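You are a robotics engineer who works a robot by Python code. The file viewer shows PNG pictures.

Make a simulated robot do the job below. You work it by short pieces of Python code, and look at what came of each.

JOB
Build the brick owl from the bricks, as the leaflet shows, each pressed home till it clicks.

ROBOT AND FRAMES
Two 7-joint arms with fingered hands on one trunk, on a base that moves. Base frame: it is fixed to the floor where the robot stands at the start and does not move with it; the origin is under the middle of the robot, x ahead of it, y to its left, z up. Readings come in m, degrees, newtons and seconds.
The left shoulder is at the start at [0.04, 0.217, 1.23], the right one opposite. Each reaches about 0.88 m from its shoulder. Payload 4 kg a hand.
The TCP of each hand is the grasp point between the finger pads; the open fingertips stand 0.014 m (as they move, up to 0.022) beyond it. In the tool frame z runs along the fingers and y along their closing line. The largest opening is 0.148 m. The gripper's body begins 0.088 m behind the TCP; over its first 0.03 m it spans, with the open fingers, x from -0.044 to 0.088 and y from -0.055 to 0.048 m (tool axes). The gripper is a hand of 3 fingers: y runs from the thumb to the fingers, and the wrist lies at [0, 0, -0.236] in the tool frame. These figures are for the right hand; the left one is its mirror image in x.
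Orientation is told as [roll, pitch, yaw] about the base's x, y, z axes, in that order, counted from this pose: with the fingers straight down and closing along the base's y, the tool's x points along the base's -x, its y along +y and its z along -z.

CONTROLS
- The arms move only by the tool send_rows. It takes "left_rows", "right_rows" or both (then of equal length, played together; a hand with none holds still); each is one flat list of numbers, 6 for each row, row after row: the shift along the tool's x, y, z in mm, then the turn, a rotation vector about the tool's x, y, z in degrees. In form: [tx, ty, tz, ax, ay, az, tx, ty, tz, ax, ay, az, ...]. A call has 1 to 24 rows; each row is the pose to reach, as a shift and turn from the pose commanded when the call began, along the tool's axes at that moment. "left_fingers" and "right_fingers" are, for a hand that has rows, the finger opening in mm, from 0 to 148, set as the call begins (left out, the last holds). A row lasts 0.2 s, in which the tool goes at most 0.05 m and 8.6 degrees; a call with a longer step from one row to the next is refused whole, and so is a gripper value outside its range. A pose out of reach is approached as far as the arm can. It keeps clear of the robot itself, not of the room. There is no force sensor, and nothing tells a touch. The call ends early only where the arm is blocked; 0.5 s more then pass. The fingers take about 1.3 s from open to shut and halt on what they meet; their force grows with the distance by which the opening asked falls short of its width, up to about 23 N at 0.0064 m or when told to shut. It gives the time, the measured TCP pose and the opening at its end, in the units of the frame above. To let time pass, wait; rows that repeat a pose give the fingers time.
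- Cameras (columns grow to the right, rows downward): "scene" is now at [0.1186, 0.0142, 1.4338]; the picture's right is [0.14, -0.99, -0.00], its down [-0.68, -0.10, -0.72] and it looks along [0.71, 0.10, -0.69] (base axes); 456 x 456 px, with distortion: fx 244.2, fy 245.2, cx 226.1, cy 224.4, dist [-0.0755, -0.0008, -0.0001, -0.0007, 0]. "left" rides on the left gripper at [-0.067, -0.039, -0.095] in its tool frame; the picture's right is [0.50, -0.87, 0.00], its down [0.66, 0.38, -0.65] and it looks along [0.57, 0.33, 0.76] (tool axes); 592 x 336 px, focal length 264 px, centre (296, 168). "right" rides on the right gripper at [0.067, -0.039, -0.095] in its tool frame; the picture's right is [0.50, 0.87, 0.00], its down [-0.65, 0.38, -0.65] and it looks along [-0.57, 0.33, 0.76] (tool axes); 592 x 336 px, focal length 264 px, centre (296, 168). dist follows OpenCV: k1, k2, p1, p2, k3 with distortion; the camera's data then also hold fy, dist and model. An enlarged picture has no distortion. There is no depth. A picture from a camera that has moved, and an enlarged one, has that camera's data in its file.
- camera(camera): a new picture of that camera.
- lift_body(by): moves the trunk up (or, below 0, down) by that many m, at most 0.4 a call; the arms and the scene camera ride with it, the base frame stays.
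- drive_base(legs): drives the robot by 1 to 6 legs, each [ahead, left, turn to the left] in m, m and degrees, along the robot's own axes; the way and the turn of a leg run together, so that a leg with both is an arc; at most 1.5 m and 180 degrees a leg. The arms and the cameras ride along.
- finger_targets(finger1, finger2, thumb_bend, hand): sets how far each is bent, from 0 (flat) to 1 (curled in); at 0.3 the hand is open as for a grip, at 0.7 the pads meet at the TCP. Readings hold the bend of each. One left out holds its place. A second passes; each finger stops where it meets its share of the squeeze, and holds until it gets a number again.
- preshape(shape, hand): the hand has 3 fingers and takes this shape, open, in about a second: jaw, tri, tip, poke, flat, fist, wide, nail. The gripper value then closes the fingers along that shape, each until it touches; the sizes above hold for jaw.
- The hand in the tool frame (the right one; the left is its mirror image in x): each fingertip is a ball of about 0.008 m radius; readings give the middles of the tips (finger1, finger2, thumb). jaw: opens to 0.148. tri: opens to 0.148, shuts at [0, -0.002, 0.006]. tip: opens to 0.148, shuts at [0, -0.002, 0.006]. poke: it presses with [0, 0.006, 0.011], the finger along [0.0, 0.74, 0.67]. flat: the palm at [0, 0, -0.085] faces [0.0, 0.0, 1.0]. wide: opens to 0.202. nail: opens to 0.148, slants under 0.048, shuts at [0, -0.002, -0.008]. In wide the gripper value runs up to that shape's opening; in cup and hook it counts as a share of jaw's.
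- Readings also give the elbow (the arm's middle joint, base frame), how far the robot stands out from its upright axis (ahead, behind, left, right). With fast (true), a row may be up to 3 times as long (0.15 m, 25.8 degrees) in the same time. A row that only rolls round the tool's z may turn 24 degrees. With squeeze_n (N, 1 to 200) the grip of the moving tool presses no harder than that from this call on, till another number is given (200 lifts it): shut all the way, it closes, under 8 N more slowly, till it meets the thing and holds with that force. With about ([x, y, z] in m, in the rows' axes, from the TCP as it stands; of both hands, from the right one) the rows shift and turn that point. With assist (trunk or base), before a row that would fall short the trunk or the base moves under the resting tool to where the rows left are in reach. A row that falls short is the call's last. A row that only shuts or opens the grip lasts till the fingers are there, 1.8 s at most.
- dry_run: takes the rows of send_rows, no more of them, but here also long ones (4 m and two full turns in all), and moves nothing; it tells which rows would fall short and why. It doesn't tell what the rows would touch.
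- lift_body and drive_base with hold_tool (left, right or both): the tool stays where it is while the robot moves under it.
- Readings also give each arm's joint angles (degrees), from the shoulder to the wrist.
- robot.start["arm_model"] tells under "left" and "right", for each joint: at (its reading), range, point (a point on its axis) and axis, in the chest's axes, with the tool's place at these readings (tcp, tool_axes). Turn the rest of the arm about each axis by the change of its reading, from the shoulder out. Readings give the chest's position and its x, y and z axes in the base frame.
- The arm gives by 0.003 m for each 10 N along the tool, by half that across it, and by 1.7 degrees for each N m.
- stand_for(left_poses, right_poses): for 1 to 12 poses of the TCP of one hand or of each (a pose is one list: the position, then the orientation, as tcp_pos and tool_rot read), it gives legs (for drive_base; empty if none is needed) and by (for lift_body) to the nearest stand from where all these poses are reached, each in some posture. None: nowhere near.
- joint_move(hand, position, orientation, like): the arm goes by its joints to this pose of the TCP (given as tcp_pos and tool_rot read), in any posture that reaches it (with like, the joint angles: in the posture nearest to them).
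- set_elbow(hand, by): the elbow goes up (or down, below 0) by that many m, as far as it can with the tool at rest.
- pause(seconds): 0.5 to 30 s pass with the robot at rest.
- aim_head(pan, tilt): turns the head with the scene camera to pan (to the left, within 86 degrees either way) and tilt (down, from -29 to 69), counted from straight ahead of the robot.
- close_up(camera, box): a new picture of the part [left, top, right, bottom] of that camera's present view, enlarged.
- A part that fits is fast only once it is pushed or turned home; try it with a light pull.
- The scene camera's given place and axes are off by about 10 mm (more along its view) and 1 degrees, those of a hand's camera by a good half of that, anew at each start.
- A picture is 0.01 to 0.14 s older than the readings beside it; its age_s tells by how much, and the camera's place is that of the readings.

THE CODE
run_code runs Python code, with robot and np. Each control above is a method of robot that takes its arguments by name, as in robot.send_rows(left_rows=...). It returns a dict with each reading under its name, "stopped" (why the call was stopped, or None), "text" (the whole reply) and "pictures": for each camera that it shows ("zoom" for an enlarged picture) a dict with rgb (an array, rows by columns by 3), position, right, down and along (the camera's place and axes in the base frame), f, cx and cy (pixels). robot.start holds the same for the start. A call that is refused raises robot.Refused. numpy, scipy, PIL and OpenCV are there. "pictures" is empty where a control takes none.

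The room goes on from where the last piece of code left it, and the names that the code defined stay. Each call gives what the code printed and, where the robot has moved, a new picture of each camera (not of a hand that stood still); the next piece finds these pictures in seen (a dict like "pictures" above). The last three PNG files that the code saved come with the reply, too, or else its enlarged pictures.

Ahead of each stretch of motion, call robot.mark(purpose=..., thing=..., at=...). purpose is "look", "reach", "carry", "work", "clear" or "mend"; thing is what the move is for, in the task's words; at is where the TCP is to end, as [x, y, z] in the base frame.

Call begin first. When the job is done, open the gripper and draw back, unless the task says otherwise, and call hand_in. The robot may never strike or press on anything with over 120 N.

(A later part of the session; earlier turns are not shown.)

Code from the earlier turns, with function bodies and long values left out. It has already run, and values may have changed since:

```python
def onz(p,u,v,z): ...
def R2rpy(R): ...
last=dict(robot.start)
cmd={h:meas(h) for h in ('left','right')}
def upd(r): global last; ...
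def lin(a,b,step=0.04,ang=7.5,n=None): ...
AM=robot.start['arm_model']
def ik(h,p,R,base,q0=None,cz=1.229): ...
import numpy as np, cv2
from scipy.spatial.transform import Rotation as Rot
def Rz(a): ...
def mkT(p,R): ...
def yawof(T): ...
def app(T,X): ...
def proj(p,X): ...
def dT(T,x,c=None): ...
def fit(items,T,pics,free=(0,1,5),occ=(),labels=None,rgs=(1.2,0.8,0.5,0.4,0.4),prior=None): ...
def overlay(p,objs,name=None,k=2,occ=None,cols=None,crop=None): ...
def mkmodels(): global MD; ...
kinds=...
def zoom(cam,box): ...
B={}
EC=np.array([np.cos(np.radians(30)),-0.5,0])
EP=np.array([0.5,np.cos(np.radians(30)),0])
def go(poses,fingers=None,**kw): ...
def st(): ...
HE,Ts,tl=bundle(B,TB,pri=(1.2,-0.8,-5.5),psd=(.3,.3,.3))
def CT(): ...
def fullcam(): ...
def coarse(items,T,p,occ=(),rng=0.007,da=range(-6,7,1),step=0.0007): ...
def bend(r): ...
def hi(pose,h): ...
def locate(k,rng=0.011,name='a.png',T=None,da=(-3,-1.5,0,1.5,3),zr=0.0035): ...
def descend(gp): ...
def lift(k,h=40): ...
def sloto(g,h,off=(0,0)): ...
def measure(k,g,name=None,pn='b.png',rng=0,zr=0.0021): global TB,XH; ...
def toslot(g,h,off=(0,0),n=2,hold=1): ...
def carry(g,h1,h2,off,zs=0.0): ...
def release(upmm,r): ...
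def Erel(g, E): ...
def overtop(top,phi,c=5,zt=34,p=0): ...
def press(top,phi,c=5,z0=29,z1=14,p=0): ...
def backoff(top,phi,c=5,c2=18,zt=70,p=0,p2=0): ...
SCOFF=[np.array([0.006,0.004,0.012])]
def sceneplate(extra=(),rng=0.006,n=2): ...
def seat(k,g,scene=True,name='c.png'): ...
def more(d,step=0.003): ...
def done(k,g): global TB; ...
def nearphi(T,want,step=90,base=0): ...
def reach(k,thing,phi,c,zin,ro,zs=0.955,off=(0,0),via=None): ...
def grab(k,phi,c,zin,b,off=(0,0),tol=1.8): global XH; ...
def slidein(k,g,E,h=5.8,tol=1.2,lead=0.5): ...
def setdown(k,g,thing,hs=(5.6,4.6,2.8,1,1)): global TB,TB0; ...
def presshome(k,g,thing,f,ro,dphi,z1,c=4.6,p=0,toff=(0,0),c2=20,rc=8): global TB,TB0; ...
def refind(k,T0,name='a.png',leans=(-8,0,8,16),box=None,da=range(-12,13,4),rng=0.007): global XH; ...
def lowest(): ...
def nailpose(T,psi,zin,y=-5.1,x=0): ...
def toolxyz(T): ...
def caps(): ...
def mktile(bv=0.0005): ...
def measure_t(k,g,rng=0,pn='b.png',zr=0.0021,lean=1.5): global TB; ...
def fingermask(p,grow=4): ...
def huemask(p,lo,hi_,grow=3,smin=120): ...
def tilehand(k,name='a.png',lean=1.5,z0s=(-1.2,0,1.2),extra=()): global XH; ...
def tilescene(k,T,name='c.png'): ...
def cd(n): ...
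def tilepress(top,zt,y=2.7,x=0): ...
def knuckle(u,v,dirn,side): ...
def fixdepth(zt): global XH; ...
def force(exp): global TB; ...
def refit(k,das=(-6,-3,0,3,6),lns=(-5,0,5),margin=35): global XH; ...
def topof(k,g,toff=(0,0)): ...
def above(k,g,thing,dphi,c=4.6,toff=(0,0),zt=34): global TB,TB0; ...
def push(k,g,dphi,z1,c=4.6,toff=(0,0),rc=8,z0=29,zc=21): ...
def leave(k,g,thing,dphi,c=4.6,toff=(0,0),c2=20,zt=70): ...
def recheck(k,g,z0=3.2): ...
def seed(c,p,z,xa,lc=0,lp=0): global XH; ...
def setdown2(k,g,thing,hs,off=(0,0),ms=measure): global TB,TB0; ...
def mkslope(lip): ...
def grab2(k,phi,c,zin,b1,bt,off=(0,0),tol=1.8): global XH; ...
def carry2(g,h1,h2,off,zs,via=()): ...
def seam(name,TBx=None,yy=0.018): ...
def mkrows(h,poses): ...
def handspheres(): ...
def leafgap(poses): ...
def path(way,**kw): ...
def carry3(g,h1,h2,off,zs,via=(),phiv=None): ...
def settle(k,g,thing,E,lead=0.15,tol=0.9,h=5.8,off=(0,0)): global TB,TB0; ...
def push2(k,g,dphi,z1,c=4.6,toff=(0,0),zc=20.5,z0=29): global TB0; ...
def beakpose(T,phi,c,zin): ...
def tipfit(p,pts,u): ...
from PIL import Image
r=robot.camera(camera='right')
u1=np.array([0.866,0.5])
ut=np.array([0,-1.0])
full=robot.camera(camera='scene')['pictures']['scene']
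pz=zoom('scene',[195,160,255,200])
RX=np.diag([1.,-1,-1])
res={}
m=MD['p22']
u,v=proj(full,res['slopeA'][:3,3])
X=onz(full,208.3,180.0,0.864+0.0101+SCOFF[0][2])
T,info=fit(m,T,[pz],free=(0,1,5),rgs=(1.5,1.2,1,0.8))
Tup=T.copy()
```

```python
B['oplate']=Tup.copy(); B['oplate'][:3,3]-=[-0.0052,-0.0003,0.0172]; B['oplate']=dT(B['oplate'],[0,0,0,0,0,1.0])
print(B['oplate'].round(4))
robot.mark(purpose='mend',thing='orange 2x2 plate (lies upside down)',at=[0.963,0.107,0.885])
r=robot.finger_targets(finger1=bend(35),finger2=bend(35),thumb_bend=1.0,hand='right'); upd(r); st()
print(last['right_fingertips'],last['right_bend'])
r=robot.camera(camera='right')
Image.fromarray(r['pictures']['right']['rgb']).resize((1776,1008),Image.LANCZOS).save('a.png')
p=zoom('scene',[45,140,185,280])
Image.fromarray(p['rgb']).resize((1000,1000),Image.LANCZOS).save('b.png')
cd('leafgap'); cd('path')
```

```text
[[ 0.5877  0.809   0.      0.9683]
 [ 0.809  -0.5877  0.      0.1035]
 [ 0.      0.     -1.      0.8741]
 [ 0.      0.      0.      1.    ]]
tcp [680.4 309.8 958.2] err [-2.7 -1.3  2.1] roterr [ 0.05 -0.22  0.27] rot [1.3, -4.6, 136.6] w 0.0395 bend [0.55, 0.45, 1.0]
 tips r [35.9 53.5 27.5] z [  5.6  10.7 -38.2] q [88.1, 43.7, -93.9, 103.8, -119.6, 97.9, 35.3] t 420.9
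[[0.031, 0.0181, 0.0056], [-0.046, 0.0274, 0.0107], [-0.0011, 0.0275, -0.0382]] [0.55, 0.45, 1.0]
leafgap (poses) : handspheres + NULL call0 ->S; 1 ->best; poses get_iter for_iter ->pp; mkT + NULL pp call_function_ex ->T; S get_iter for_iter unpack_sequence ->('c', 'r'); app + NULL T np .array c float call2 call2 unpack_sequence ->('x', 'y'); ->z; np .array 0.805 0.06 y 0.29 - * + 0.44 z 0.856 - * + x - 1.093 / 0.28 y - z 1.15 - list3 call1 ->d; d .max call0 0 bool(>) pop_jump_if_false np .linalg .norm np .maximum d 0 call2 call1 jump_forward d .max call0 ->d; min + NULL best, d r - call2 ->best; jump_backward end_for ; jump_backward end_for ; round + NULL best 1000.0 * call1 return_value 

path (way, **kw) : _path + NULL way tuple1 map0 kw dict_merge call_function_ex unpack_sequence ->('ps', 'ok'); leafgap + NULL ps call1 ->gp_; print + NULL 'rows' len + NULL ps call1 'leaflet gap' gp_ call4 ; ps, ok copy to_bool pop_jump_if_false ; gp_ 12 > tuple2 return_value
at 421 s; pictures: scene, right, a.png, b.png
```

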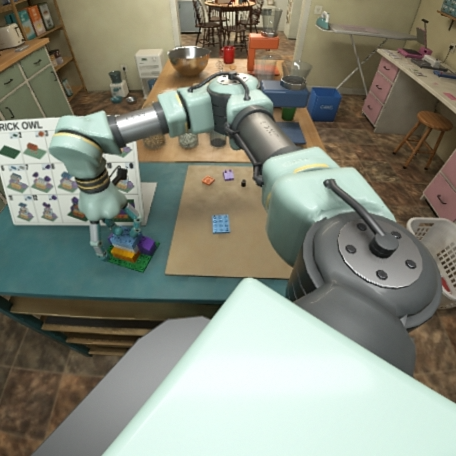

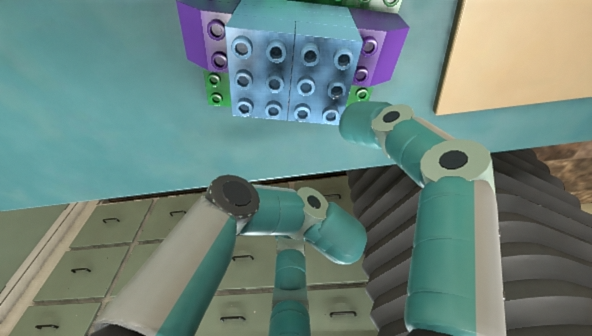

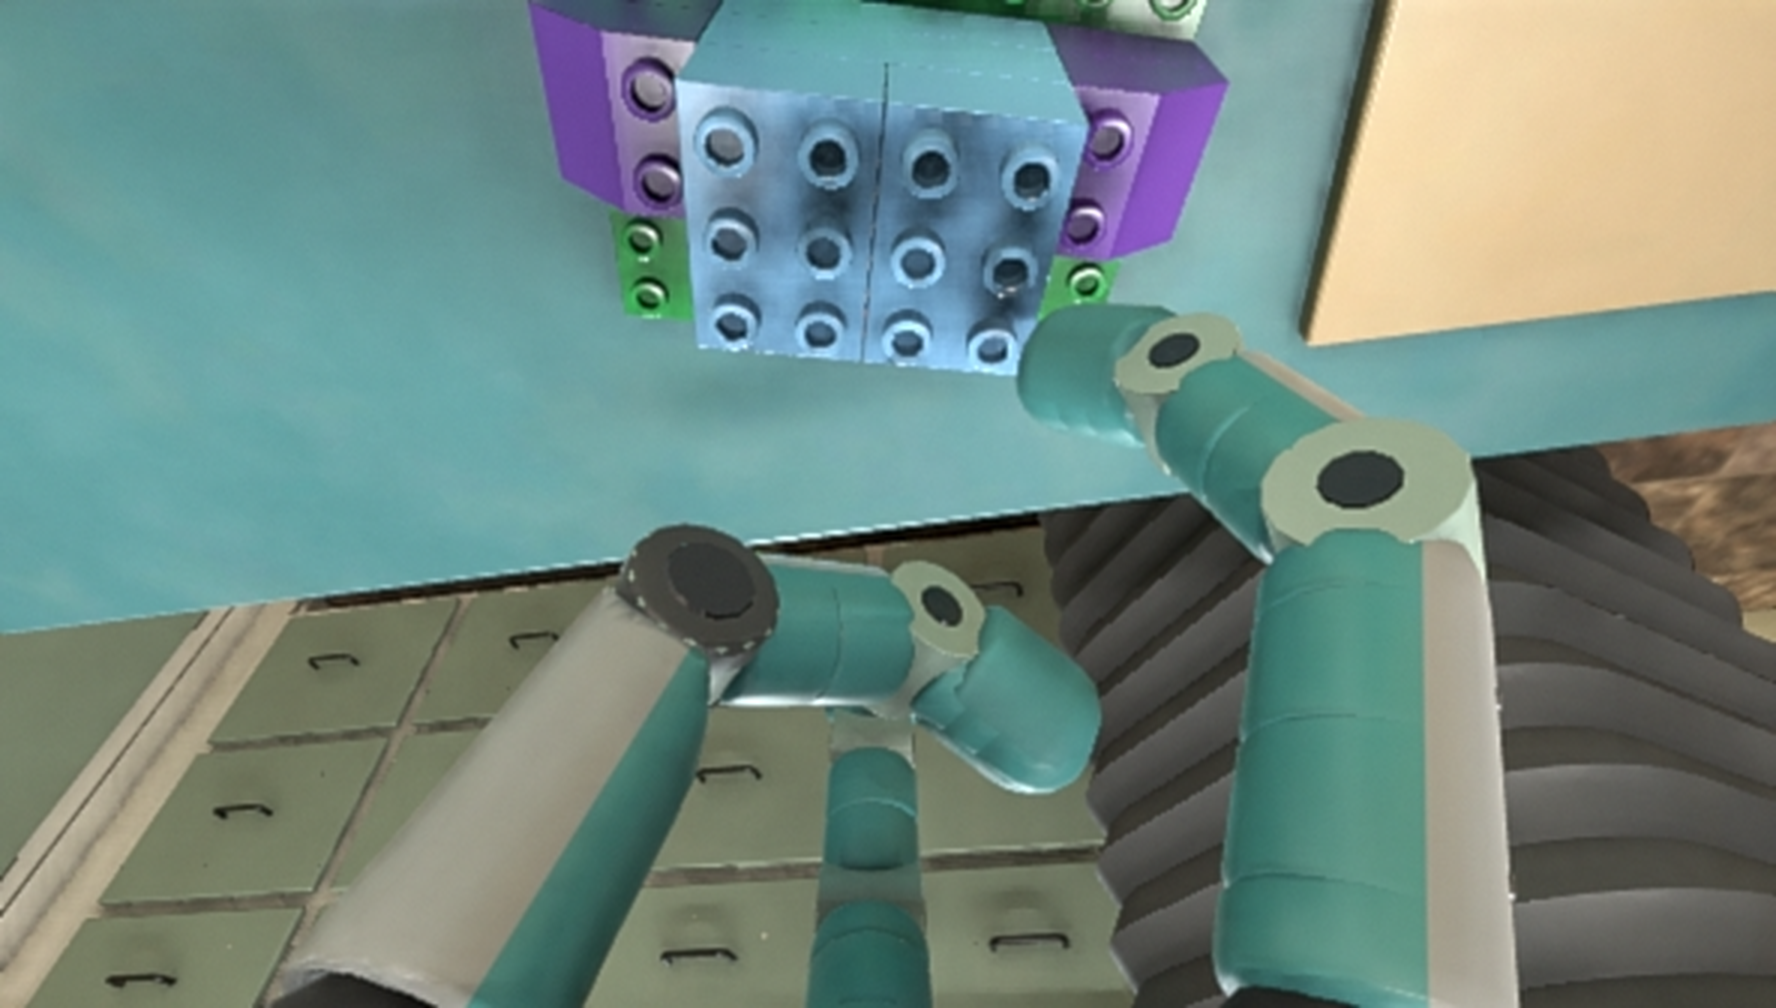

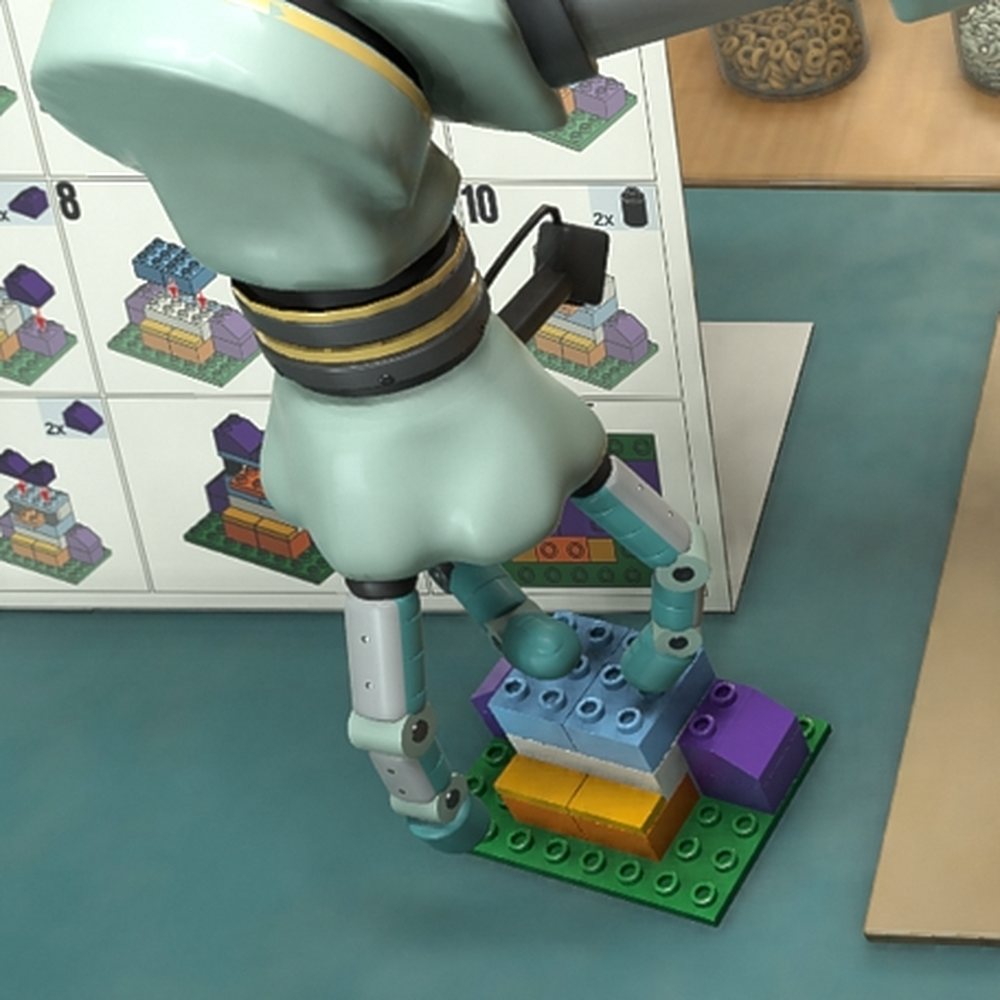

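```python
fc=fullcam(); Tt=CT()
for side in (0.010,0.012):
    print(side,'f1 DIP',knuckle(1174/3,349/3,u1,side),'PIP',knuckle(1360/3,479/3,u1,side))
    print(side,'th DIP',knuckle(942/3,606/3,ut,side),'PIP',knuckle(710/3,581/3,ut,side+0.001))
r=robot.dry_run(right_rows=[0,0,-1,0,0,0]); print(r['text'][:600])
cd('_path'); cd('st'); cd('upd'); cd('look'); cd('zbox'); cd('hz'); cd('caps')
print(AM['right']['range'], last['robot x, y, heading'], last['chest position'])
```

```text
0.01 f1 DIP (np.float64(50.7), np.float64(-8.7)) PIP (np.float64(59.2), np.float64(-40.8))
0.01 th DIP (np.float64(-5.2), np.float64(-27.5)) PIP (np.float64(26.0), np.float64(-39.0))
0.012 f1 DIP (np.float64(50.4), np.float64(-11.5)) PIP (np.float64(58.7), np.float64(-42.7))
0.012 th DIP (np.float64(-3.7), np.float64(-29.8)) PIP (np.float64(26.5), np.float64(-40.9))
every row is in reach
right fingertips at the last pose, as now bent (base frame): [[0.691, 0.276, 0.95], [0.629, 0.322, 0.951], [0.666, 0.289, 0.997]]
_path (way, **kw) : smooth + NULL cmd 'right' [] list1 way + tuple1 map0 kw dict_merge call_function_ex ->ps; robot .dry_run mkrows + NULL 'right' ps None 24 binary_slice call2 ('right_rows',) call_kw ->('r', 'r'); 'text' [] ->t; 'every row is in reach' t contains_op pop_jump_if_false print + NULL t call1 ; ps 'every row is in reach' t contains_op tuple2 return_value 

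st () : meas + NULL 'right' call1 unpack_sequence ->('p', 'R'); p cmd 'right' [] 0 [] - 1000 * ->e; print + NULL 'tcp' p 1000 * .round 1 call1 'err' e .round 1 call1 'roterr' Rot .from_matrix R cmd 'right' [] 1 [] .T @ call1 .as_rotvec True ('degrees',) call_kw .round 2 call1 'rot' last 'right_tool_rot' [] 'w' last 'right_gripper_width' [] 'bend' last 'right_bend' [] call12 ; np .array last 'right_fingertips' [] call1 1000 * ->t; print + NULL ' tips r' np .hypot t None None slice2 0 tuple2 [] t None None slice2 1 tuple2 [] call2 .round 1 call1 'z' t None None slice2 2 tuple2 [] .round 1 call1 'q' last 'right_joint angles' [] 't' last 'clock' [] call8 ; return_const 

upd (r) : r .items call0 get_iter for_iter unpack_sequence ->('k', 'v'); k ('pictures',) contains_op pop_jump_if_true jump_backward v last k ->None; jump_backward end_for ; r return_value 

look (m, T, margin=14) : hz + NULL zbox + NULL corners + NULL m, T call2 margin call2 call1 return_value 

zbox (W, margin=8, cam='right') : proj + NULL fullcam + NULL call0 W call2 ->uv; np .maximum uv .min 0 call1 margin - 0 call2 ->lo; np .minimum uv .max 0 call1 margin + 592 336 list2 call2 ->hi; lo, hi + 2 / ->c; max + NULL hi 0 [] lo 0 [] - hi 1 [] lo 1 [] - 592 * 336 / 100 call3 ->w; min + NULL w 592 call2 ->('w', 'w'); 336 * 592 / ->h; np .clip c, w 2 / h 2 / list2 592 w 2 / - 336 h 2 / - list2 call3 ->c; c 0 [] w 2 / - c 1 [] h 2 / - c 0 [] w 2 / + c 1 [] h 2 / + list4 return_value 

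hz (box) : robot .close_up 'right' box get_iter b swap list0 swap get_iter for_iter ->b; float + NULL b call1 list_append jump_backward end_for ; swap ->b; ('camera', 'box') call_kw 'pictures' [] 'zoom' [] ->p; toolof + NULL p call1 ->rep; withcam + NULL p CT + NULL call0 HE @ call2 ->('p', 'rep'); p 'rep' ->None; caps + NULL call0 p 'caps' ->None; CT + NULL call0 p 'cmd' ->None; p return_value swap ; swap ->b; reraise 

caps () : CT + NULL call0 ->T; list0 ->o; np .array last 'right_fingertips' [] call1 get_iter extended_arg for_iter ->t; np .r_ t None 2 binary_slice 0 tuple2 [] ->u; np .linalg .norm u call1 ->('r', 'u'); r /= ->u; np .radians np .clip 48 0.45 r 1000 * 8 - * - 0 48 call3 call1 ->s; t, u 0.002 * + list0 (0, 0, -0.001) list_extend + ->a; t 2 [] -0.003 bool(<) pop_jump_if_false r 0.05 bool(<) pop_jump_if_false np .radians 80 call1 ->('s', 't'); u 0.003 * + list0 (0, 0, 0.002) list_extend + ->a; a 0.024 u np .sin s call1 * 0 0 np .cos s call1 unary_negative list3 + * + ->b; np .r_ b None 2 binary_slice 0 tuple2 [] u 0.012 * + 0 0 b 2 [] 0.03 - list3 + ->c; o app + NULL T, a call2 app + NULL T, b call2 0.0125 tuple3 app + NULL T, b call2 app + NULL T, c call2 0.013 tuple3 app + NULL T, c call2 app + NULL T, u 0.04 * list0 (0, 0, -0.09) list_extend + call2 0.014 tuple3 list3 += ->o; extended_arg jump_backward end_for ; o return_value 

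[[-66.0, 170.0], [-23.0, 147.0], [-147.0, 147.0], [2.0, 144.0], [-164.0, 164.0], [-164.0, 164.0], [-172.0, 172.0]] [0.2204, 0.0489, 52.1] [0.2231, 0.0533, 1.2307]
at 421 s; pictures: scene
```

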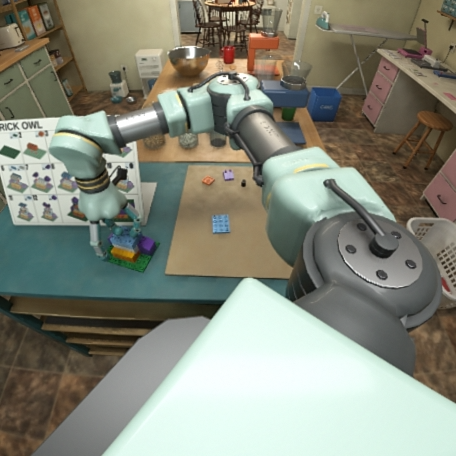

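```python
def leanR(a,th,flip=False):
    a=np.radians(a); th=np.radians(th)
    h=np.array([np.cos(a),np.sin(a),0]); Z=np.array([0,0,1.])
    z=-(np.sin(th)*h+np.cos(th)*Z); y=np.cos(th)*h-np.sin(th)*Z
    if flip: y=-y
    return np.c_[np.cross(y,z),y,z]
def pinchpose(P,R,pt=(0,13.6,9.3)):
    return (np.array(P,float)-R@np.array(pt)*0.001,R)
def flippick(T,a=151,th=56,d=7.5,h=9.5):
    an=np.radians(yawof(T)+90)
    P=T[:3,3]+[d*0.001*np.cos(an),d*0.001*np.sin(an),(h-10.1)*0.001]
    return pinchpose(P,leanR(a,th))
def gapleaf(P,r):
    x,y,z=P
    d=np.array([(0.805+0.06*(y-0.29)+0.44*(z-0.856)-x)/1.093,0.28-y,z-1.15])
    return ((np.linalg.norm(np.maximum(d,0)) if d.max()>0 else d.max())-r)*1000
base_=(0.2204,0.0489,52.1)
def trace(ps,q=None,every=2):
    q=np.array(last['right_joint angles'] if q is None else q,float)
    for i,pp in enumerate(ps):
        q,e=ik('right',pp[0],pp[1],base_,q)
        W=pp[0]+pp[1]@[0,0,-0.236]; C=pp[0]+pp[1]@[0.075,-0.043,-0.1]
        if i%every==0 or i==len(ps)-1: print(i,pp[0].round(3),'W',W.round(3),'gap %.0f %.0f'%(gapleaf(W,0.07),gapleaf(C,0.03)),q.round(0),round(e,4))
    return q
gp=flippick(B['oplate']); print(gp[0],R2rpy(gp[1]))
a0=cmd['right']
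way=[(a0[0]+[0.012,-0.02,0.03],a0[1]),(np.array([0.77,0.15,0.995]),leanR(195,15)),(np.array([0.90,0.10,0.97]),leanR(160,45)),hi(gp,40)]
ps,ok=path(way); print(ok)
q=trace(ps+[gp])
Rr=leanR(165,62,True); rp=pinchpose((0.90,0.10,0.864+0.025),Rr)
# roll path
def rollway(pa,pb,sgn,n=6,lift=0.07):
    out=[]
    Ra=pa[1]; Rb0=pb[1]@Rz(-sgn*180)[:3,:3]
    rv=Rot.from_matrix(Ra.T@Rb0).as_rotvec()
    for u in np.linspace(0,1,n+1):
        R=Ra@Rot.from_rotvec(rv*u).as_matrix()@Rz(sgn*180*u)[:3,:3]
        out.append((pa[0]*(1-u)+pb[0]*u+[0,0,lift],R))
    return out
for sgn in (1,-1):
    print(sgn); trace(rollway(gp,rp,sgn)+[rp],q,1)
```

```text
[0.9621 0.108  0.89  ] [-56.   0.  61.]
rows 17 leaflet gap 58
True
0 [0.688 0.303 0.968] W [0.706 0.294 1.203] gap 166 75 [  95.   44. -103.  103. -112.   91.   36.] 0.0
2 [0.711 0.262 0.988] W [0.713 0.248 1.223] gap 173 83 [  95.   52.  -99.  110. -119.   97.   41.] 0.0
4 [0.739 0.209 0.991] W [0.712 0.19  1.225] gap 186 126 [  97.   61. -100.  120. -128.  100.   53.] 0.0
6 [0.768 0.156 0.994] W [0.711 0.14  1.223] gap 205 180 [  99.   69. -103.  126. -136.  103.   62.] 0.0
8 [0.805 0.137 0.988] W [0.713 0.134 1.205] gap 197 199 [ 100.   69. -108.  127. -148.  107.   71.] 0.0
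10 [0.844 0.122 0.981] W [0.72  0.14  1.181] gap 176 207 [ 101.   68. -114.  124. -159.  112.   79.] 0.0
12 [0.883 0.107 0.973] W [0.734 0.151 1.151] gap 148 211 [ 107.   63. -129.  119. -164.  111.   93.] 0.0003
14 [0.932 0.104 0.949] W [0.766 0.181 1.099] gap 91 194 [ 105.   53. -138.  106. -164.  108.  105.] 0.0003
16 [0.962 0.108 0.93 ] W [0.791 0.203 1.062] gap 49 179 [  99.   48. -139.   95. -163.  106.  109.] 0.0
17 [0.962 0.108 0.89 ] W [0.791 0.203 1.022] gap 37 179 [  97.   42. -147.   90. -156.   97.  119.] 0.0001
1
0 [0.962 0.108 0.96 ] W [0.791 0.203 1.092] gap 59 179 [ 103.   49. -139.   97. -164.  110.  104.] 0.0002
1 [0.949 0.107 0.959] W [0.772 0.196 1.087] gap 75 184 [ 105.   48. -144.  102. -164.  109.  139.] 0.0003
2 [0.937 0.107 0.957] W [0.754 0.189 1.082] gap 90 170 [ 107.   46. -147.  105. -164.  108.  172.] 3.3827
3 [0.924 0.106 0.956] W [0.736 0.181 1.077] gap 106 141 [ 107.   46. -147.  107. -164.  109.  202.] 10.9833
4 [0.911 0.105 0.954] W [0.719 0.174 1.072] gap 122 106 [ 107.   46. -147.  109. -164.  110.  232.] 18.3996
5 [0.899 0.104 0.953] W [0.702 0.166 1.067] gap 137 74 [ 107.   45. -147.  111. -164.  112.  262.] 25.6234
6 [0.886 0.104 0.951] W [0.685 0.158 1.062] gap 152 56 [ 107.   44. -147.  114. -164.  113.  292.] 32.6458
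7 [0.886 0.104 0.881] W [0.685 0.158 0.992] gap 130 47 [  96.   40. -147.  105. -164.  108.  300.] 34.0249
-1
0 [0.962 0.108 0.96 ] W [0.791 0.203 1.092] gap 59 179 [ 103.   49. -139.   97. -164.  110.  104.] 0.0002
1 [0.949 0.107 0.959] W [0.772 0.196 1.087] gap 75 162 [ 105.   48. -144.  102. -164.  109.   79.] 0.0003
2 [0.937 0.107 0.957] W [0.754 0.189 1.082] gap 90 128 [ 107.   46. -147.  105. -164.  108.   52.] 3.3724
3 [0.924 0.106 0.956] W [0.736 0.181 1.077] gap 106 87 [ 107.   46. -147.  107. -164.  109.   22.] 10.9717
4 [0.911 0.105 0.954] W [0.719 0.174 1.072] gap 122 53 [ 107.   46. -147.  109. -164.  110.   -8.] 18.3898
5 [0.899 0.104 0.953] W [0.702 0.166 1.067] gap 137 40 [ 107.   45. -147.  111. -164.  112.  -38.] 25.6179
6 [0.886 0.104 0.951] W [0.685 0.158 1.062] gap 152 56 [ 107.   44. -147.  114. -164.  113.  -68.] 32.6458
7 [0.886 0.104 0.881] W [0.685 0.158 0.992] gap 130 47 [  96.   40. -147.  105. -164.  108.  -60.] 34.0249
at 421 s; pictures: scene
```

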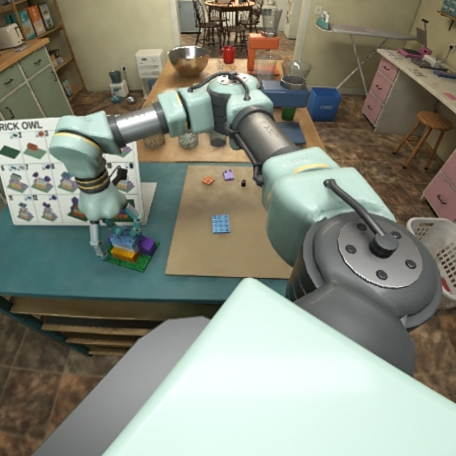

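```python
def rollway(pa,a0,t0,Pb,a1,t1,sgn,n=6,lift=0.07):
    out=[]; Pa=pa[0]+pa[1]@np.array([0,13.6,9.3])*0.001
    for u in np.linspace(0,1,n+1):
        R=leanR(a0+(a1-a0)*u,t0+(t1-t0)*u)@Rz(sgn*180*u)[:3,:3]
        P=Pa*(1-u)+np.array(Pb)*u; P[2]=0.864+lift
        out.append(pinchpose(P,R))
    return out
for a1,Pb in ((215,(0.90,0.125,0.889)),(235,(0.89,0.12,0.889))):
  for sgn in (-1,):
    rw=rollway(gp,151,56,Pb,a1,62,sgn); rp=pinchpose(Pb,leanR(a1,62,True))
    print(a1,sgn); trace(rw+[rp],q,1)
    r=robot.dry_run(right_rows=mkrows('right',way+[gp]+rw+[rp])); print(r['text'][:900])
```

```text
215 -1
0 [0.962 0.108 0.95 ] W [0.791 0.203 1.082] gap 56 179 [ 101.   49. -139.   97. -164.  109.  106.] 0.0001
1 [0.953 0.118 0.949] W [0.765 0.18  1.077] gap 86 160 [ 106.   48. -147.  103. -164.  101.   80.] 6.4763
2 [0.939 0.126 0.945] W [0.74  0.153 1.07 ] gap 117 119 [ 108.   50. -147.  107. -164.   96.   47.] 25.0419
3 [0.922 0.13  0.939] W [0.72  0.119 1.06 ] gap 150 80 [ 111.   54. -147.  111. -164.   89.   11.] 43.1425
4 [0.907 0.128 0.933] W [0.708 0.08  1.051] gap 183 73 [ 115.   64. -147.  116. -164.   77.  -28.] 58.1196
5 [0.895 0.123 0.928] W [0.707 0.038 1.043] gap 216 102 [  -5.   16.   36.  119. -164.   65. -175.] 48.9504
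6 [0.888 0.117 0.926] W [ 0.717 -0.003  1.037] gap 244 147 [ -10.   25.   31.  121. -164.   66. -197.] 21.8081
7 [0.888 0.117 0.881] W [ 0.717 -0.003  0.992] gap 237 141 [  -7.   13.   35.  116. -164.   64. -211.] 16.7023
right hand would fall short: row 7, 8, 9, 10, 11, 12, 13 (row 7: joint 3, 5 at its end (1 is at the shoulder); short by 0.004 m and 12.0 degrees; another posture of the arm reaches the last pose; with assist the robot looks for a place from which the rows are in reach)
right fingertips at the last pose, as now bent (base frame): [[0.881, 0.15, 0.896], [0.932, 0.092, 0.901], [0.87, 0.104, 0.924]]
235 -1
0 [0.962 0.108 0.95 ] W [0.791 0.203 1.082] gap 56 179 [ 101.   49. -139.   97. -164.  109.  106.] 0.0001
1 [0.951 0.117 0.949] W [0.759 0.168 1.077] gap 97 164 [ 107.   49. -147.  104. -164.   99.   79.] 12.3075
2 [0.934 0.124 0.945] W [0.734 0.127 1.07 ] gap 139 126 [ 111.   54. -147.  109. -164.   90.   42.] 35.0355
3 [0.915 0.125 0.939] W [0.718 0.08  1.06 ] gap 180 95 [ 116.   65. -147.  115. -164.   76.    1.] 52.8751
4 [0.899 0.121 0.933] W [0.716 0.028 1.051] gap 220 104 [ -12.   35.   26.  119. -164.   65. -123.] 42.6111
5 [0.887 0.114 0.928] W [ 0.731 -0.021  1.043] gap 256 146 [ -13.   32.   27.  121. -164.   67. -162.] 7.469
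6 [0.882 0.108 0.926] W [ 0.762 -0.063  1.037] gap 285 197 [ -38.   68.   16.  117. -164.   25. -140.] 0.0051
7 [0.882 0.108 0.881] W [ 0.762 -0.063  0.992] gap 281 192 [ -31.   62.    8.  111. -164.   22. -145.] 0.0057
right hand would fall short: row 7, 8, 9, 10, 11, 12, 13 (row 7: joint 3, 5 at its end (1 is at the shoulder); short by 0.007 m and 21.0 degrees; another posture of the arm reaches the last pose; with assist the robot looks for a place from which the rows are in reach)
right fingertips at the last pose, as now bent (base frame): [[0.863, 0.137, 0.896], [0.931, 0.1, 0.902], [0.869, 0.091, 0.924]]
at 421 s; pictures: scene
```

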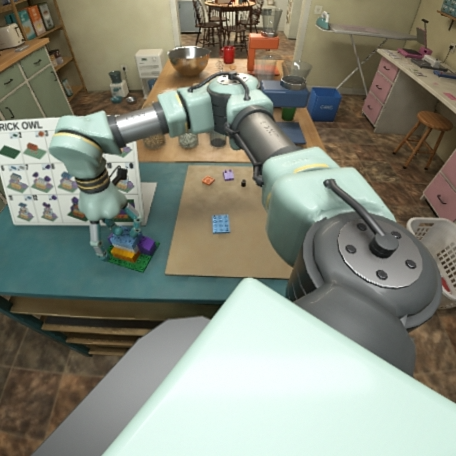

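```python
rg=np.array(AM['right']['range']); qn=np.array(last['right_joint angles'],float)
def follow(ps,q):
    worst=0; mm=999
    for pp in ps:
        q,e=ik('right',pp[0],pp[1],base_,q); worst=max(worst,e); mm=min(mm,np.min(np.minimum(q-rg[:,0],rg[:,1]-q)[:6]))
    return q,worst,mm
for P in ((0.962,0.108,0.875),(0.88,0.10,0.889),(0.75,-0.05,0.889)):
  print(P)
  q0,_,_=follow([pinchpose(P,leanR(200,0))],qn)
  for a in range(-180,180,30):
    Rv=leanR(200,0)
    ax=np.array([-np.sin(np.radians(a)),np.cos(np.radians(a)),0])
    ps=[pinchpose(P,Rot.from_rotvec(ax*np.radians(t)).as_matrix()@Rv) for t in (15,30,45,60)]
    q,w,mm=follow(ps,q0)
    W=ps[-1][0]+ps[-1][1]@[0,0,-0.236]
    print('  ',a,q.round(0),'err %.1f margin %.0f'%(w,mm),W.round(2))
```

```text
(0.962, 0.108, 0.875)
   -180 [ 102.   52. -147.   99. -164.   82.   87.] err 42.9 margin 0 [0.76 0.11 1.01]
   -150 [  -6.   34.   24.  105. -164.   57.    3.] err 19.2 margin 0 [0.79 0.   1.01]
   -120 [  98.   82. -147.   89.  -87.  -22.   49.] err 0.0 margin 0 [ 0.87 -0.08  1.01]
   -90 [  83.   68. -147.   52.   18.   68.  -78.] err 0.0 margin 0 [ 0.97 -0.1   1.  ]
   -60 [  64.   54. -129.   11.  -16.  110.  -61.] err 34.9 margin 0 [ 1.08 -0.07  1.  ]
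   -30 [  71.   50. -135.   11.  -37.  118.  -51.] err 82.5 margin 0 [1.15 0.01 0.99]
   0 [  78.   42. -147.   11.  -55.  124.  -47.] err 111.5 margin 0 [1.18 0.11 0.99]
   30 [  79.   33. -142.   11.  -89.  127.  -44.] err 113.0 margin 5 [1.15 0.22 0.99]
   60 [  77.   25. -146.   11. -104.  124.  -35.] err 86.4 margin 0 [1.08 0.29 0.99]
   90 [  74.   19. -146.   11. -117.  117.  -18.] err 40.4 margin 0 [0.97 0.32 0.99]
   120 [  84.   25. -147.   46. -128.  105.   26.] err 0.0 margin 0 [0.87 0.3  1.  ]
   150 [  94.   38. -147.   86. -157.  100.   69.] err 0.0 margin 0 [0.79 0.22 1.01]
(0.88, 0.1, 0.889)
   -180 [ 105.   49. -147.  114. -164.   98.   89.] err 56.6 margin 0 [0.67 0.1  1.02]
   -150 [ -11.   18.   36.  121. -164.   66.  -13.] err 29.7 margin 0 [ 0.7  -0.    1.02]
   -120 [ -45.   74.   15.  110. -164.   11.   89.] err 0.0 margin 0 [ 0.78 -0.08  1.02]
   -90 [ 100.   84. -147.   83.    8.   44.  -70.] err 0.0 margin 0 [ 0.89 -0.11  1.02]
   -60 [  80.   62. -147.   42.   -9.  100.  -65.] err 0.0 margin 0 [ 1.   -0.08  1.01]
   -30 [  69.   48. -141.   11.  -41.  138.  -65.] err 32.1 margin 0 [1.07 0.   1.  ]
   0 [  75.   41. -147.   11.  -67.  145.  -61.] err 60.3 margin 0 [1.1 0.1 1. ]
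   30 [  77.   32. -143.   11. -100.  149.  -57.] err 63.3 margin 0 [1.07 0.21 1.  ]
   60 [  75.   23. -140.   11. -123.  147.  -47.] err 40.1 margin 0 [1.   0.28 1.  ]
   90 [  78.   19. -147.   24. -122.  133.  -17.] err 0.0 margin 0 [0.89 0.31 1.01]
   120 [  93.   28. -147.   75. -132.  114.   42.] err 0.0 margin 0 [0.79 0.29 1.01]
   150 [  97.   37. -147.  105. -163.  115.   74.] err 0.0 margin 0 [0.71 0.21 1.02]
(0.75, -0.05, 0.889)
   -180 [ -66.  147.   -1.  144. -164.   93.  133.] err 84.6 margin 0 [ 0.54 -0.05  1.02]
   -150 [ 115.  147. -139.  139. -164.   38.   35.] err 27.1 margin 0 [ 0.57 -0.15  1.02]
   -120 [  75.  118. -136.  124.  -91.  -27.   27.] err 0.0 margin 8 [ 0.65 -0.23  1.02]
   -90 [  68.  109. -126.  102.    4.   47.  -86.] err 0.0 margin 21 [ 0.76 -0.26  1.02]
   -60 [-28.  98. -41.  81. -10.  81. -75.] err 0.0 margin 27 [ 0.87 -0.23  1.01]
   -30 [-66. 106.  -0.  72. -33.  96. -54.] err 15.3 margin 0 [ 0.94 -0.15  1.  ]
   0 [  86.   64. -147.   56.  -67.  123.  -46.] err 0.0 margin 0 [ 0.97 -0.05  1.  ]
   30 [-66. 129.  -0.  84. -59.  91. -11.] err 45.5 margin 0 [0.94 0.06 1.  ]
   60 [  93.   50. -147.   79. -103.  120.    6.] err 0.0 margin 0 [0.87 0.13 1.  ]
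   90 [  95.   47. -147.  100. -123.  118.   40.] err 0.0 margin 0 [0.76 0.16 1.01]
   120 [  94.   46. -147.  121. -151.  128.   68.] err 0.0 margin 0 [0.66 0.14 1.01]
   150 [ -66.  145.    0.  143. -161.   95.  118.] err 45.7 margin 0 [0.58 0.06 1.02]
at 421 s; pictures: none, as the robot has not moved
```

```python
gp=flippick(B['oplate'],a=149)
Pb=(0.905,0.075,0.889); a1=136
way=[(a0[0]+[0.012,-0.02,0.03],a0[1]),(np.array([0.78,0.16,0.995]),leanR(190,13)),(np.array([0.91,0.11,0.965]),leanR(156,42)),hi(gp,35)]
rw=rollway(gp,149,56,Pb,a1,62,-1,lift=0.075); rp=pinchpose(Pb,leanR(a1,62,True))
ps,ok=path(way); q=trace(ps+[gp],every=3); trace(rw+[rp],q,1)
r=robot.dry_run(right_rows=mkrows('right',way+[gp]+rw+[rp])); print(r['text'][:900])
for nm,(u,v) in dict(fl=(497/3,822/3),bl=(565/3,496/3),stand=(471/3,548/3),lb=(440/3,673/3)).items():
    print(nm,(onz(full,u,v,0.864+0.0172 if nm in('fl','bl') else 0.858+0.0172)-[-0.0052,0,0.0172]).round(3))
```

```text
rows 17 leaflet gap 53
0 [0.688 0.303 0.968] W [0.706 0.294 1.203] gap 166 75 [  95.   44. -103.  103. -112.   92.   36.] 0.0
3 [0.727 0.243 0.989] W [0.719 0.228 1.225] gap 172 95 [  96.   55.  -99.  113. -122.   99.   47.] 0.0
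6 [0.771 0.174 0.994] W [0.726 0.163 1.225] gap 186 162 [  98.   66. -101.  121. -133.  103.   62.] 0.0
9 [0.828 0.141 0.984] W [0.734 0.153 1.2  ] gap 169 190 [  99.   67. -108.  120. -148.  109.   74.] 0.0
12 [0.889 0.118 0.97 ] W [0.755 0.167 1.157] gap 126 197 [ 100.   63. -118.  113. -162.  113.   88.] 0.0
15 [0.951 0.108 0.933] W [0.787 0.202 1.075] gap 57 180 [  99.   50. -136.   97. -163.  108.  106.] 0.0
17 [0.962 0.108 0.89 ] W [0.794 0.209 1.022] gap 31 176 [  96.   41. -147.   89. -154.   97.  119.] 0.0001
0 [0.962 0.108 0.955] W [0.794 0.209 1.087] gap 51 176 [ 101.   49. -137.   95. -164.  111.  104.] 0.0001
1 [0.955 0.109 0.954] W [0.79  0.217 1.082] gap 49 154 [ 100.   47. -137.   95. -164.  114.   75.] 0.0001
2 [0.946 0.109 0.95 ] W [0.783 0.225 1.075] gap 48 119 [  99.   46. -136.   94. -164.  117.   46.] 0.0
3 [0.936 0.107 0.944] W [0.775 0.23  1.065] gap 49 80 [  98.   44. -138.   94. -163.  119.   18.] 0.0
4 [0.923 0.102 0.938] W [0.765 0.233 1.056] gap 53 49 [  98.   42. -140.   95. -161.  120.   -8.] 0.0
5 [0.909 0.095 0.933] W [0.755 0.232 1.048] gap 59 33 [  98.   40. -142.   96. -159.  121.  -35.] 0.0
6 [0.895 0.085 0.931] W [0.745 0.23  1.042] gap 66 36 [  98.   40. -143.   98. -158.  123.  -62.] 0.0
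7 [0.895 0.085 0.881] W [0.745 0.23  0.992] gap 48 36 [  93.   35. -147.   92. -152.  114.  -54.] 0.0003
every row is in reach
right fingertips at the last pose, as now bent (base frame): [[0.925, 0.098, 0.896], [0.878, 0.036, 0.901], [0.879, 0.099, 0.924]]
fl [0.625 0.206 0.864]
bl [1.065 0.178 0.864]
stand [0.98  0.281 0.858]
lb [0.793 0.284 0.858]
at 421 s; pictures: scene
```

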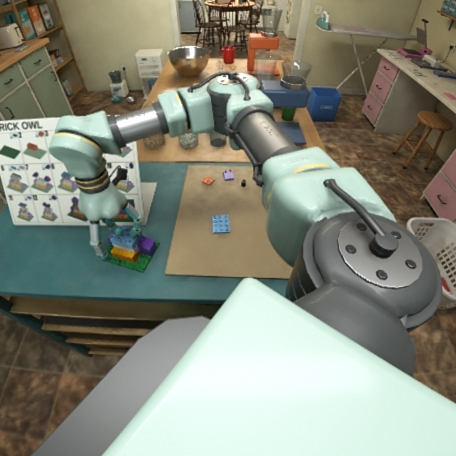

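```python
robot.mark(purpose='mend',thing='orange 2x2 plate (lies upside down)',at=[float(v) for v in gp[0]])
r=go(ps+[ps[-1]]); st()
upd(robot.finger_targets(finger1=bend(29),finger2=bend(29),hand='right')); st()
T,info=locate('oplate',rng=0.008)
X=np.linalg.inv(CT())@T; print(X.round(4))
```

```text
tcp [961.5 108.6 926.3] err [-0.6  0.6  1.3] roterr [-0.09  0.05  0.2 ] rot [-56.0, 0.1, 59.2] w 0.0398 bend [0.55, 0.55, 1.0]
 tips r [35.9 36.3 27.6] z [  5.6   5.6 -38.5] q [97.0, 48.4, -135.9, 94.2, -165.2, 109.3, 107.0] t 424.9
tcp [961.5 109.1 926.1] err [-0.6  1.1  1.1] roterr [0.19 0.12 0.5 ] rot [-55.8, -0.1, 59.5] w 0.0376 bend [0.58, 0.58, 0.99]
 tips r [30.3 30.1 27.6] z [  6.1   5.6 -38.5] q [96.9, 48.4, -135.8, 94.2, -165.2, 109.3, 106.9] t 425.9
oplate [968.8   98.13 876.03] [180.     0.    53.03]
   {'n': 68, 'N': 77, 'med': 0.028, 'inl': 0.87, 'sd': array([0.7 , 0.35, 1.04, 0.48]), 'score': 0.283}
[[-0.9946  0.1039 -0.      0.005 ]
 [-0.0581 -0.5562  0.829   0.0345]
 [ 0.0862  0.8245  0.5592  0.0363]
 [ 0.      0.      0.      1.    ]]
at 426 s; pictures: scene, right, a.png
```

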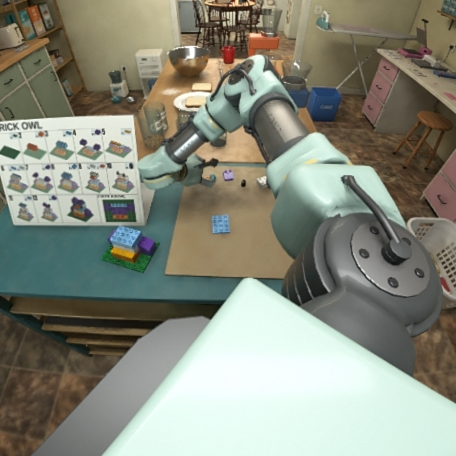

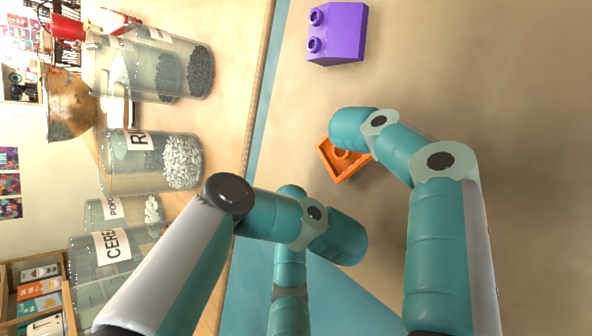

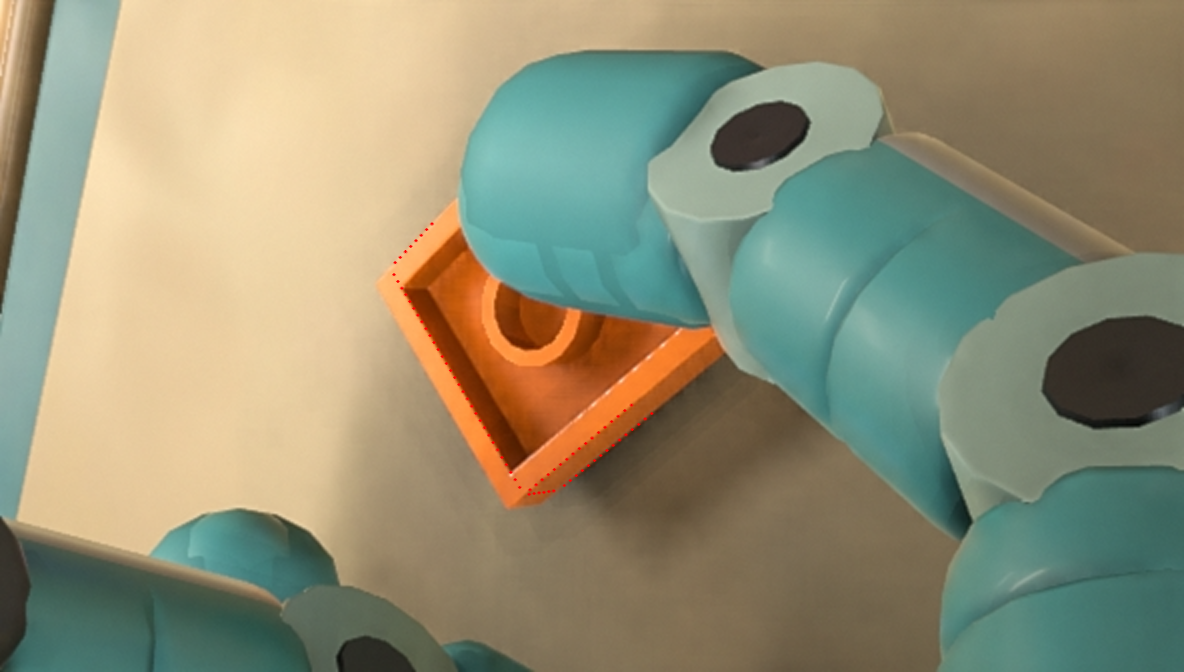

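```python
import copy
def undermodel(wall=0.0027,ro=0.0064,ri=0.0048):
    m=copy.deepcopy(MD['p22']); P=[];Tn=[]
    a=m.a-wall
    for s in np.linspace(-a+0.001,a-0.001,26):
        for sg in (-1,1):
            P+= [[s,sg*a,0],[sg*a,s,0]]; Tn+=[[1,0,0],[0,1,0]]
    for rr in (ro,ri):
        for t in np.linspace(0,2*np.pi,36,endpoint=False):
            P.append([rr*np.cos(t),rr*np.sin(t),0]); Tn.append([-np.sin(t),np.cos(t),0])
    m.P=np.r_[m.P,P]; m.T=np.r_[m.T,Tn]; m.L=np.r_[m.L,[m.L[0]]*len(P)]
    return m
best=[]
for wall in (0.0022,0.0025,0.0028,0.0031):
  for ro,ri in ((0.0064,0.0048),(0.0060,0.0045),(0.0066,0.005),(0.0056,0.0042)):
    mu=undermodel(wall,ro,ri); Tq,info=fit(mu,Tup,[pz],free=(0,1,5),rgs=(1,0.8)); best.append((info['inl'],info['med'],wall,ro,ri))
print(sorted(best)[::-1][:5])
_,_,wall,ro,ri=sorted(best)[-1]
MD['p22u']=undermodel(wall,ro,ri); kinds['oplate']='p22u'
T0_=Tup.copy(); T0_[:3,3]-=[-0.0052,-0.0003,0.0172]
T,info=locate('oplate',rng=0.005,T=T0_)
p=zoom('scene',[110,130,230,250]); Image.fromarray(p['rgb']).resize((1000,1000),Image.LANCZOS).save('b.png')
```

```text
[(0.77, 0.076, 0.0028, 0.006, 0.0045), (0.74, 0.084, 0.0028, 0.0064, 0.0048), (0.74, 0.081, 0.0028, 0.0066, 0.005), (0.72, 0.082, 0.0028, 0.0056, 0.0042), (0.66, 0.093, 0.0031, 0.006, 0.0045)]
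oplate [970.77 100.5  875.7 ] [180.     0.    53.01]
   {'n': 132, 'N': 133, 'med': 0.05, 'inl': 0.98, 'sd': array([0.41, 0.2 , 0.59, 0.34]), 'score': 0.286}
at 426 s; pictures: a.png, b.png
```

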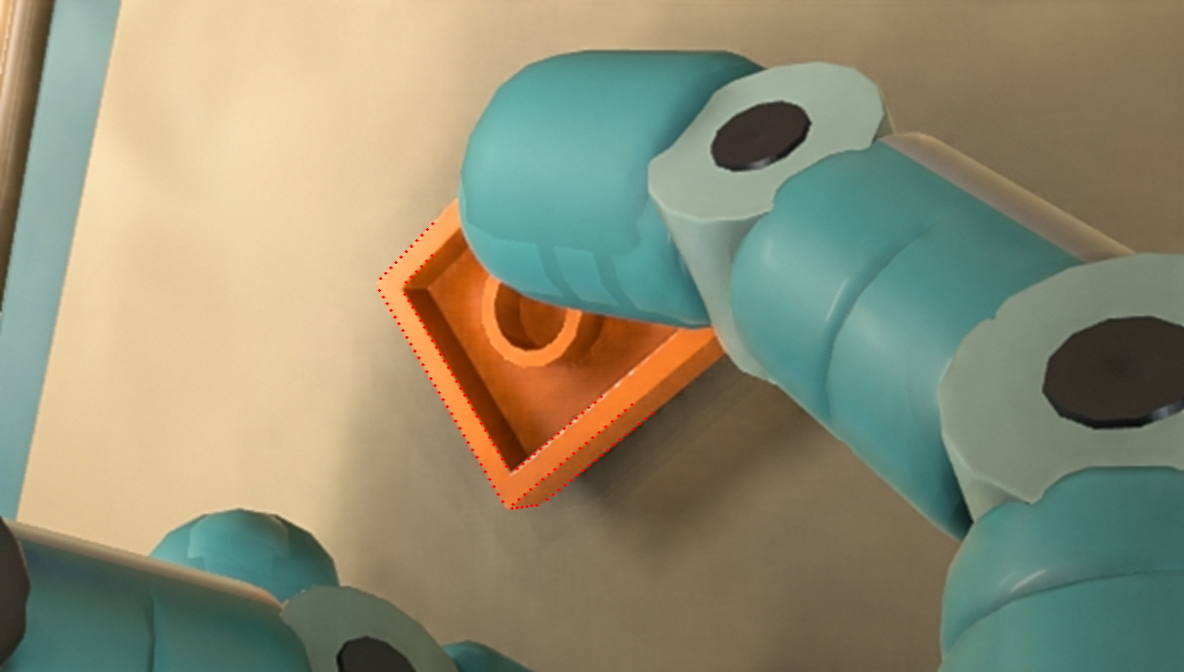

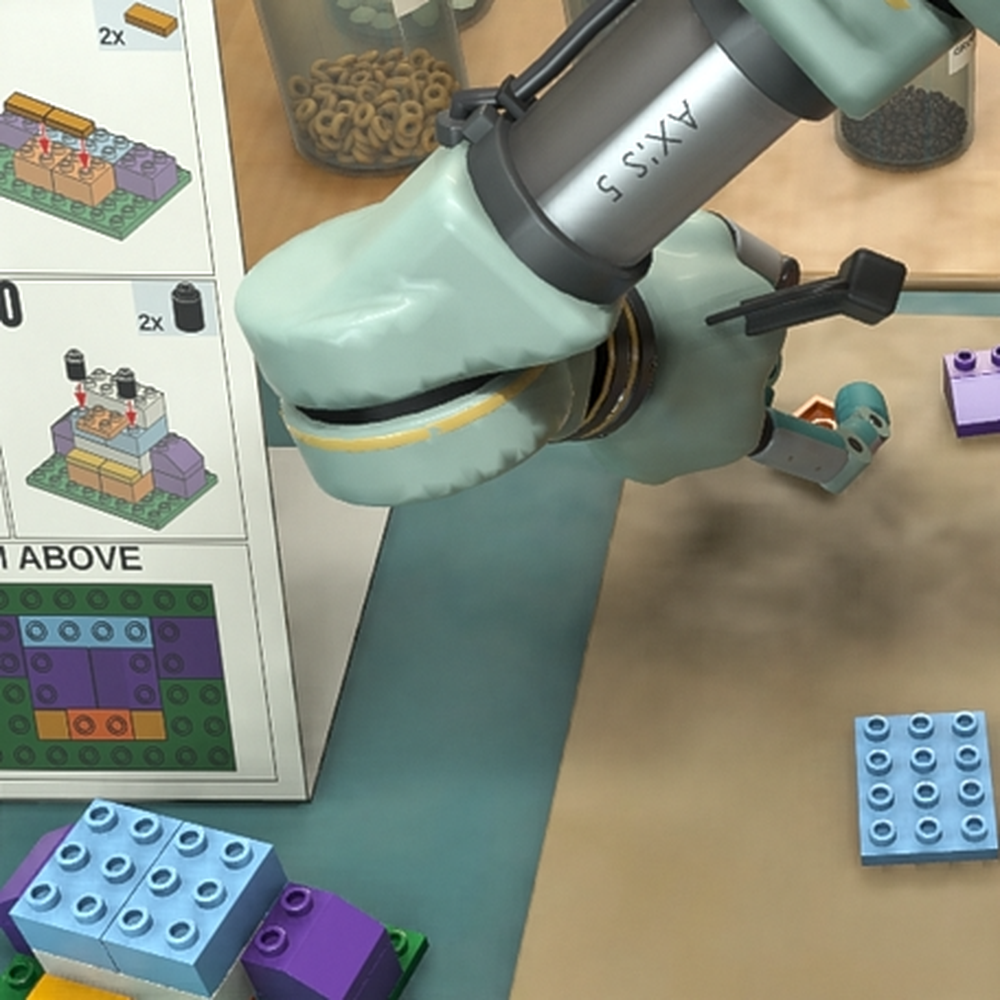

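```python
gp=flippick(B['oplate'],a=148)
ps=lin(cmd['right'],hi(gp,6),n=3)
go(ps+[ps[-1]]); st()
T,info=locate('oplate',rng=0)
def ballsin(T):
    Ti=np.linalg.inv(T)@CT()
    for t in np.array(last['right_fingertips'])[:2]:
        u=np.r_[t[:2]/np.hypot(*t[:2]),0]
        print('  ball in plate frame',(app(Ti,t+u*0.0033+[0,0,0.0033])*1000).round(1),' tip',(app(Ti,t)*1000).round(1))
ballsin(T)
print((flippick(T,a=148)[0]-gp[0])*1000)
```

```text
tcp [964.7 105.6 899. ] err [0.  0.5 1.4] roterr [-0.08  0.05  0.2 ] rot [-56.0, 0.1, 58.2] w 0.0376 bend [0.58, 0.58, 1.0]
 tips r [30.3 30.1 27.6] z [  6.1   5.6 -38.5] q [92.3, 47.1, -134.7, 90.0, -164.7, 107.1, 109.2] t 427.0
oplate [970.19 100.52 875.64] [180.     0.    53.11]
   {'n': 273, 'N': 303, 'med': 0.041, 'inl': 0.83, 'sd': array([0.18, 0.07, 0.22, 0.21]), 'score': 0.274}
  ball in plate frame [-28.9  -6.1  -2.9]  tip [-26.2  -8.2  -6.1]
  ball in plate frame [ 29.6 -11.   -4. ]  tip [ 26.6 -12.6  -7.1]
[-0.5922  0.0131 -0.057 ]
at 427 s; pictures: scene, right, a.png
```

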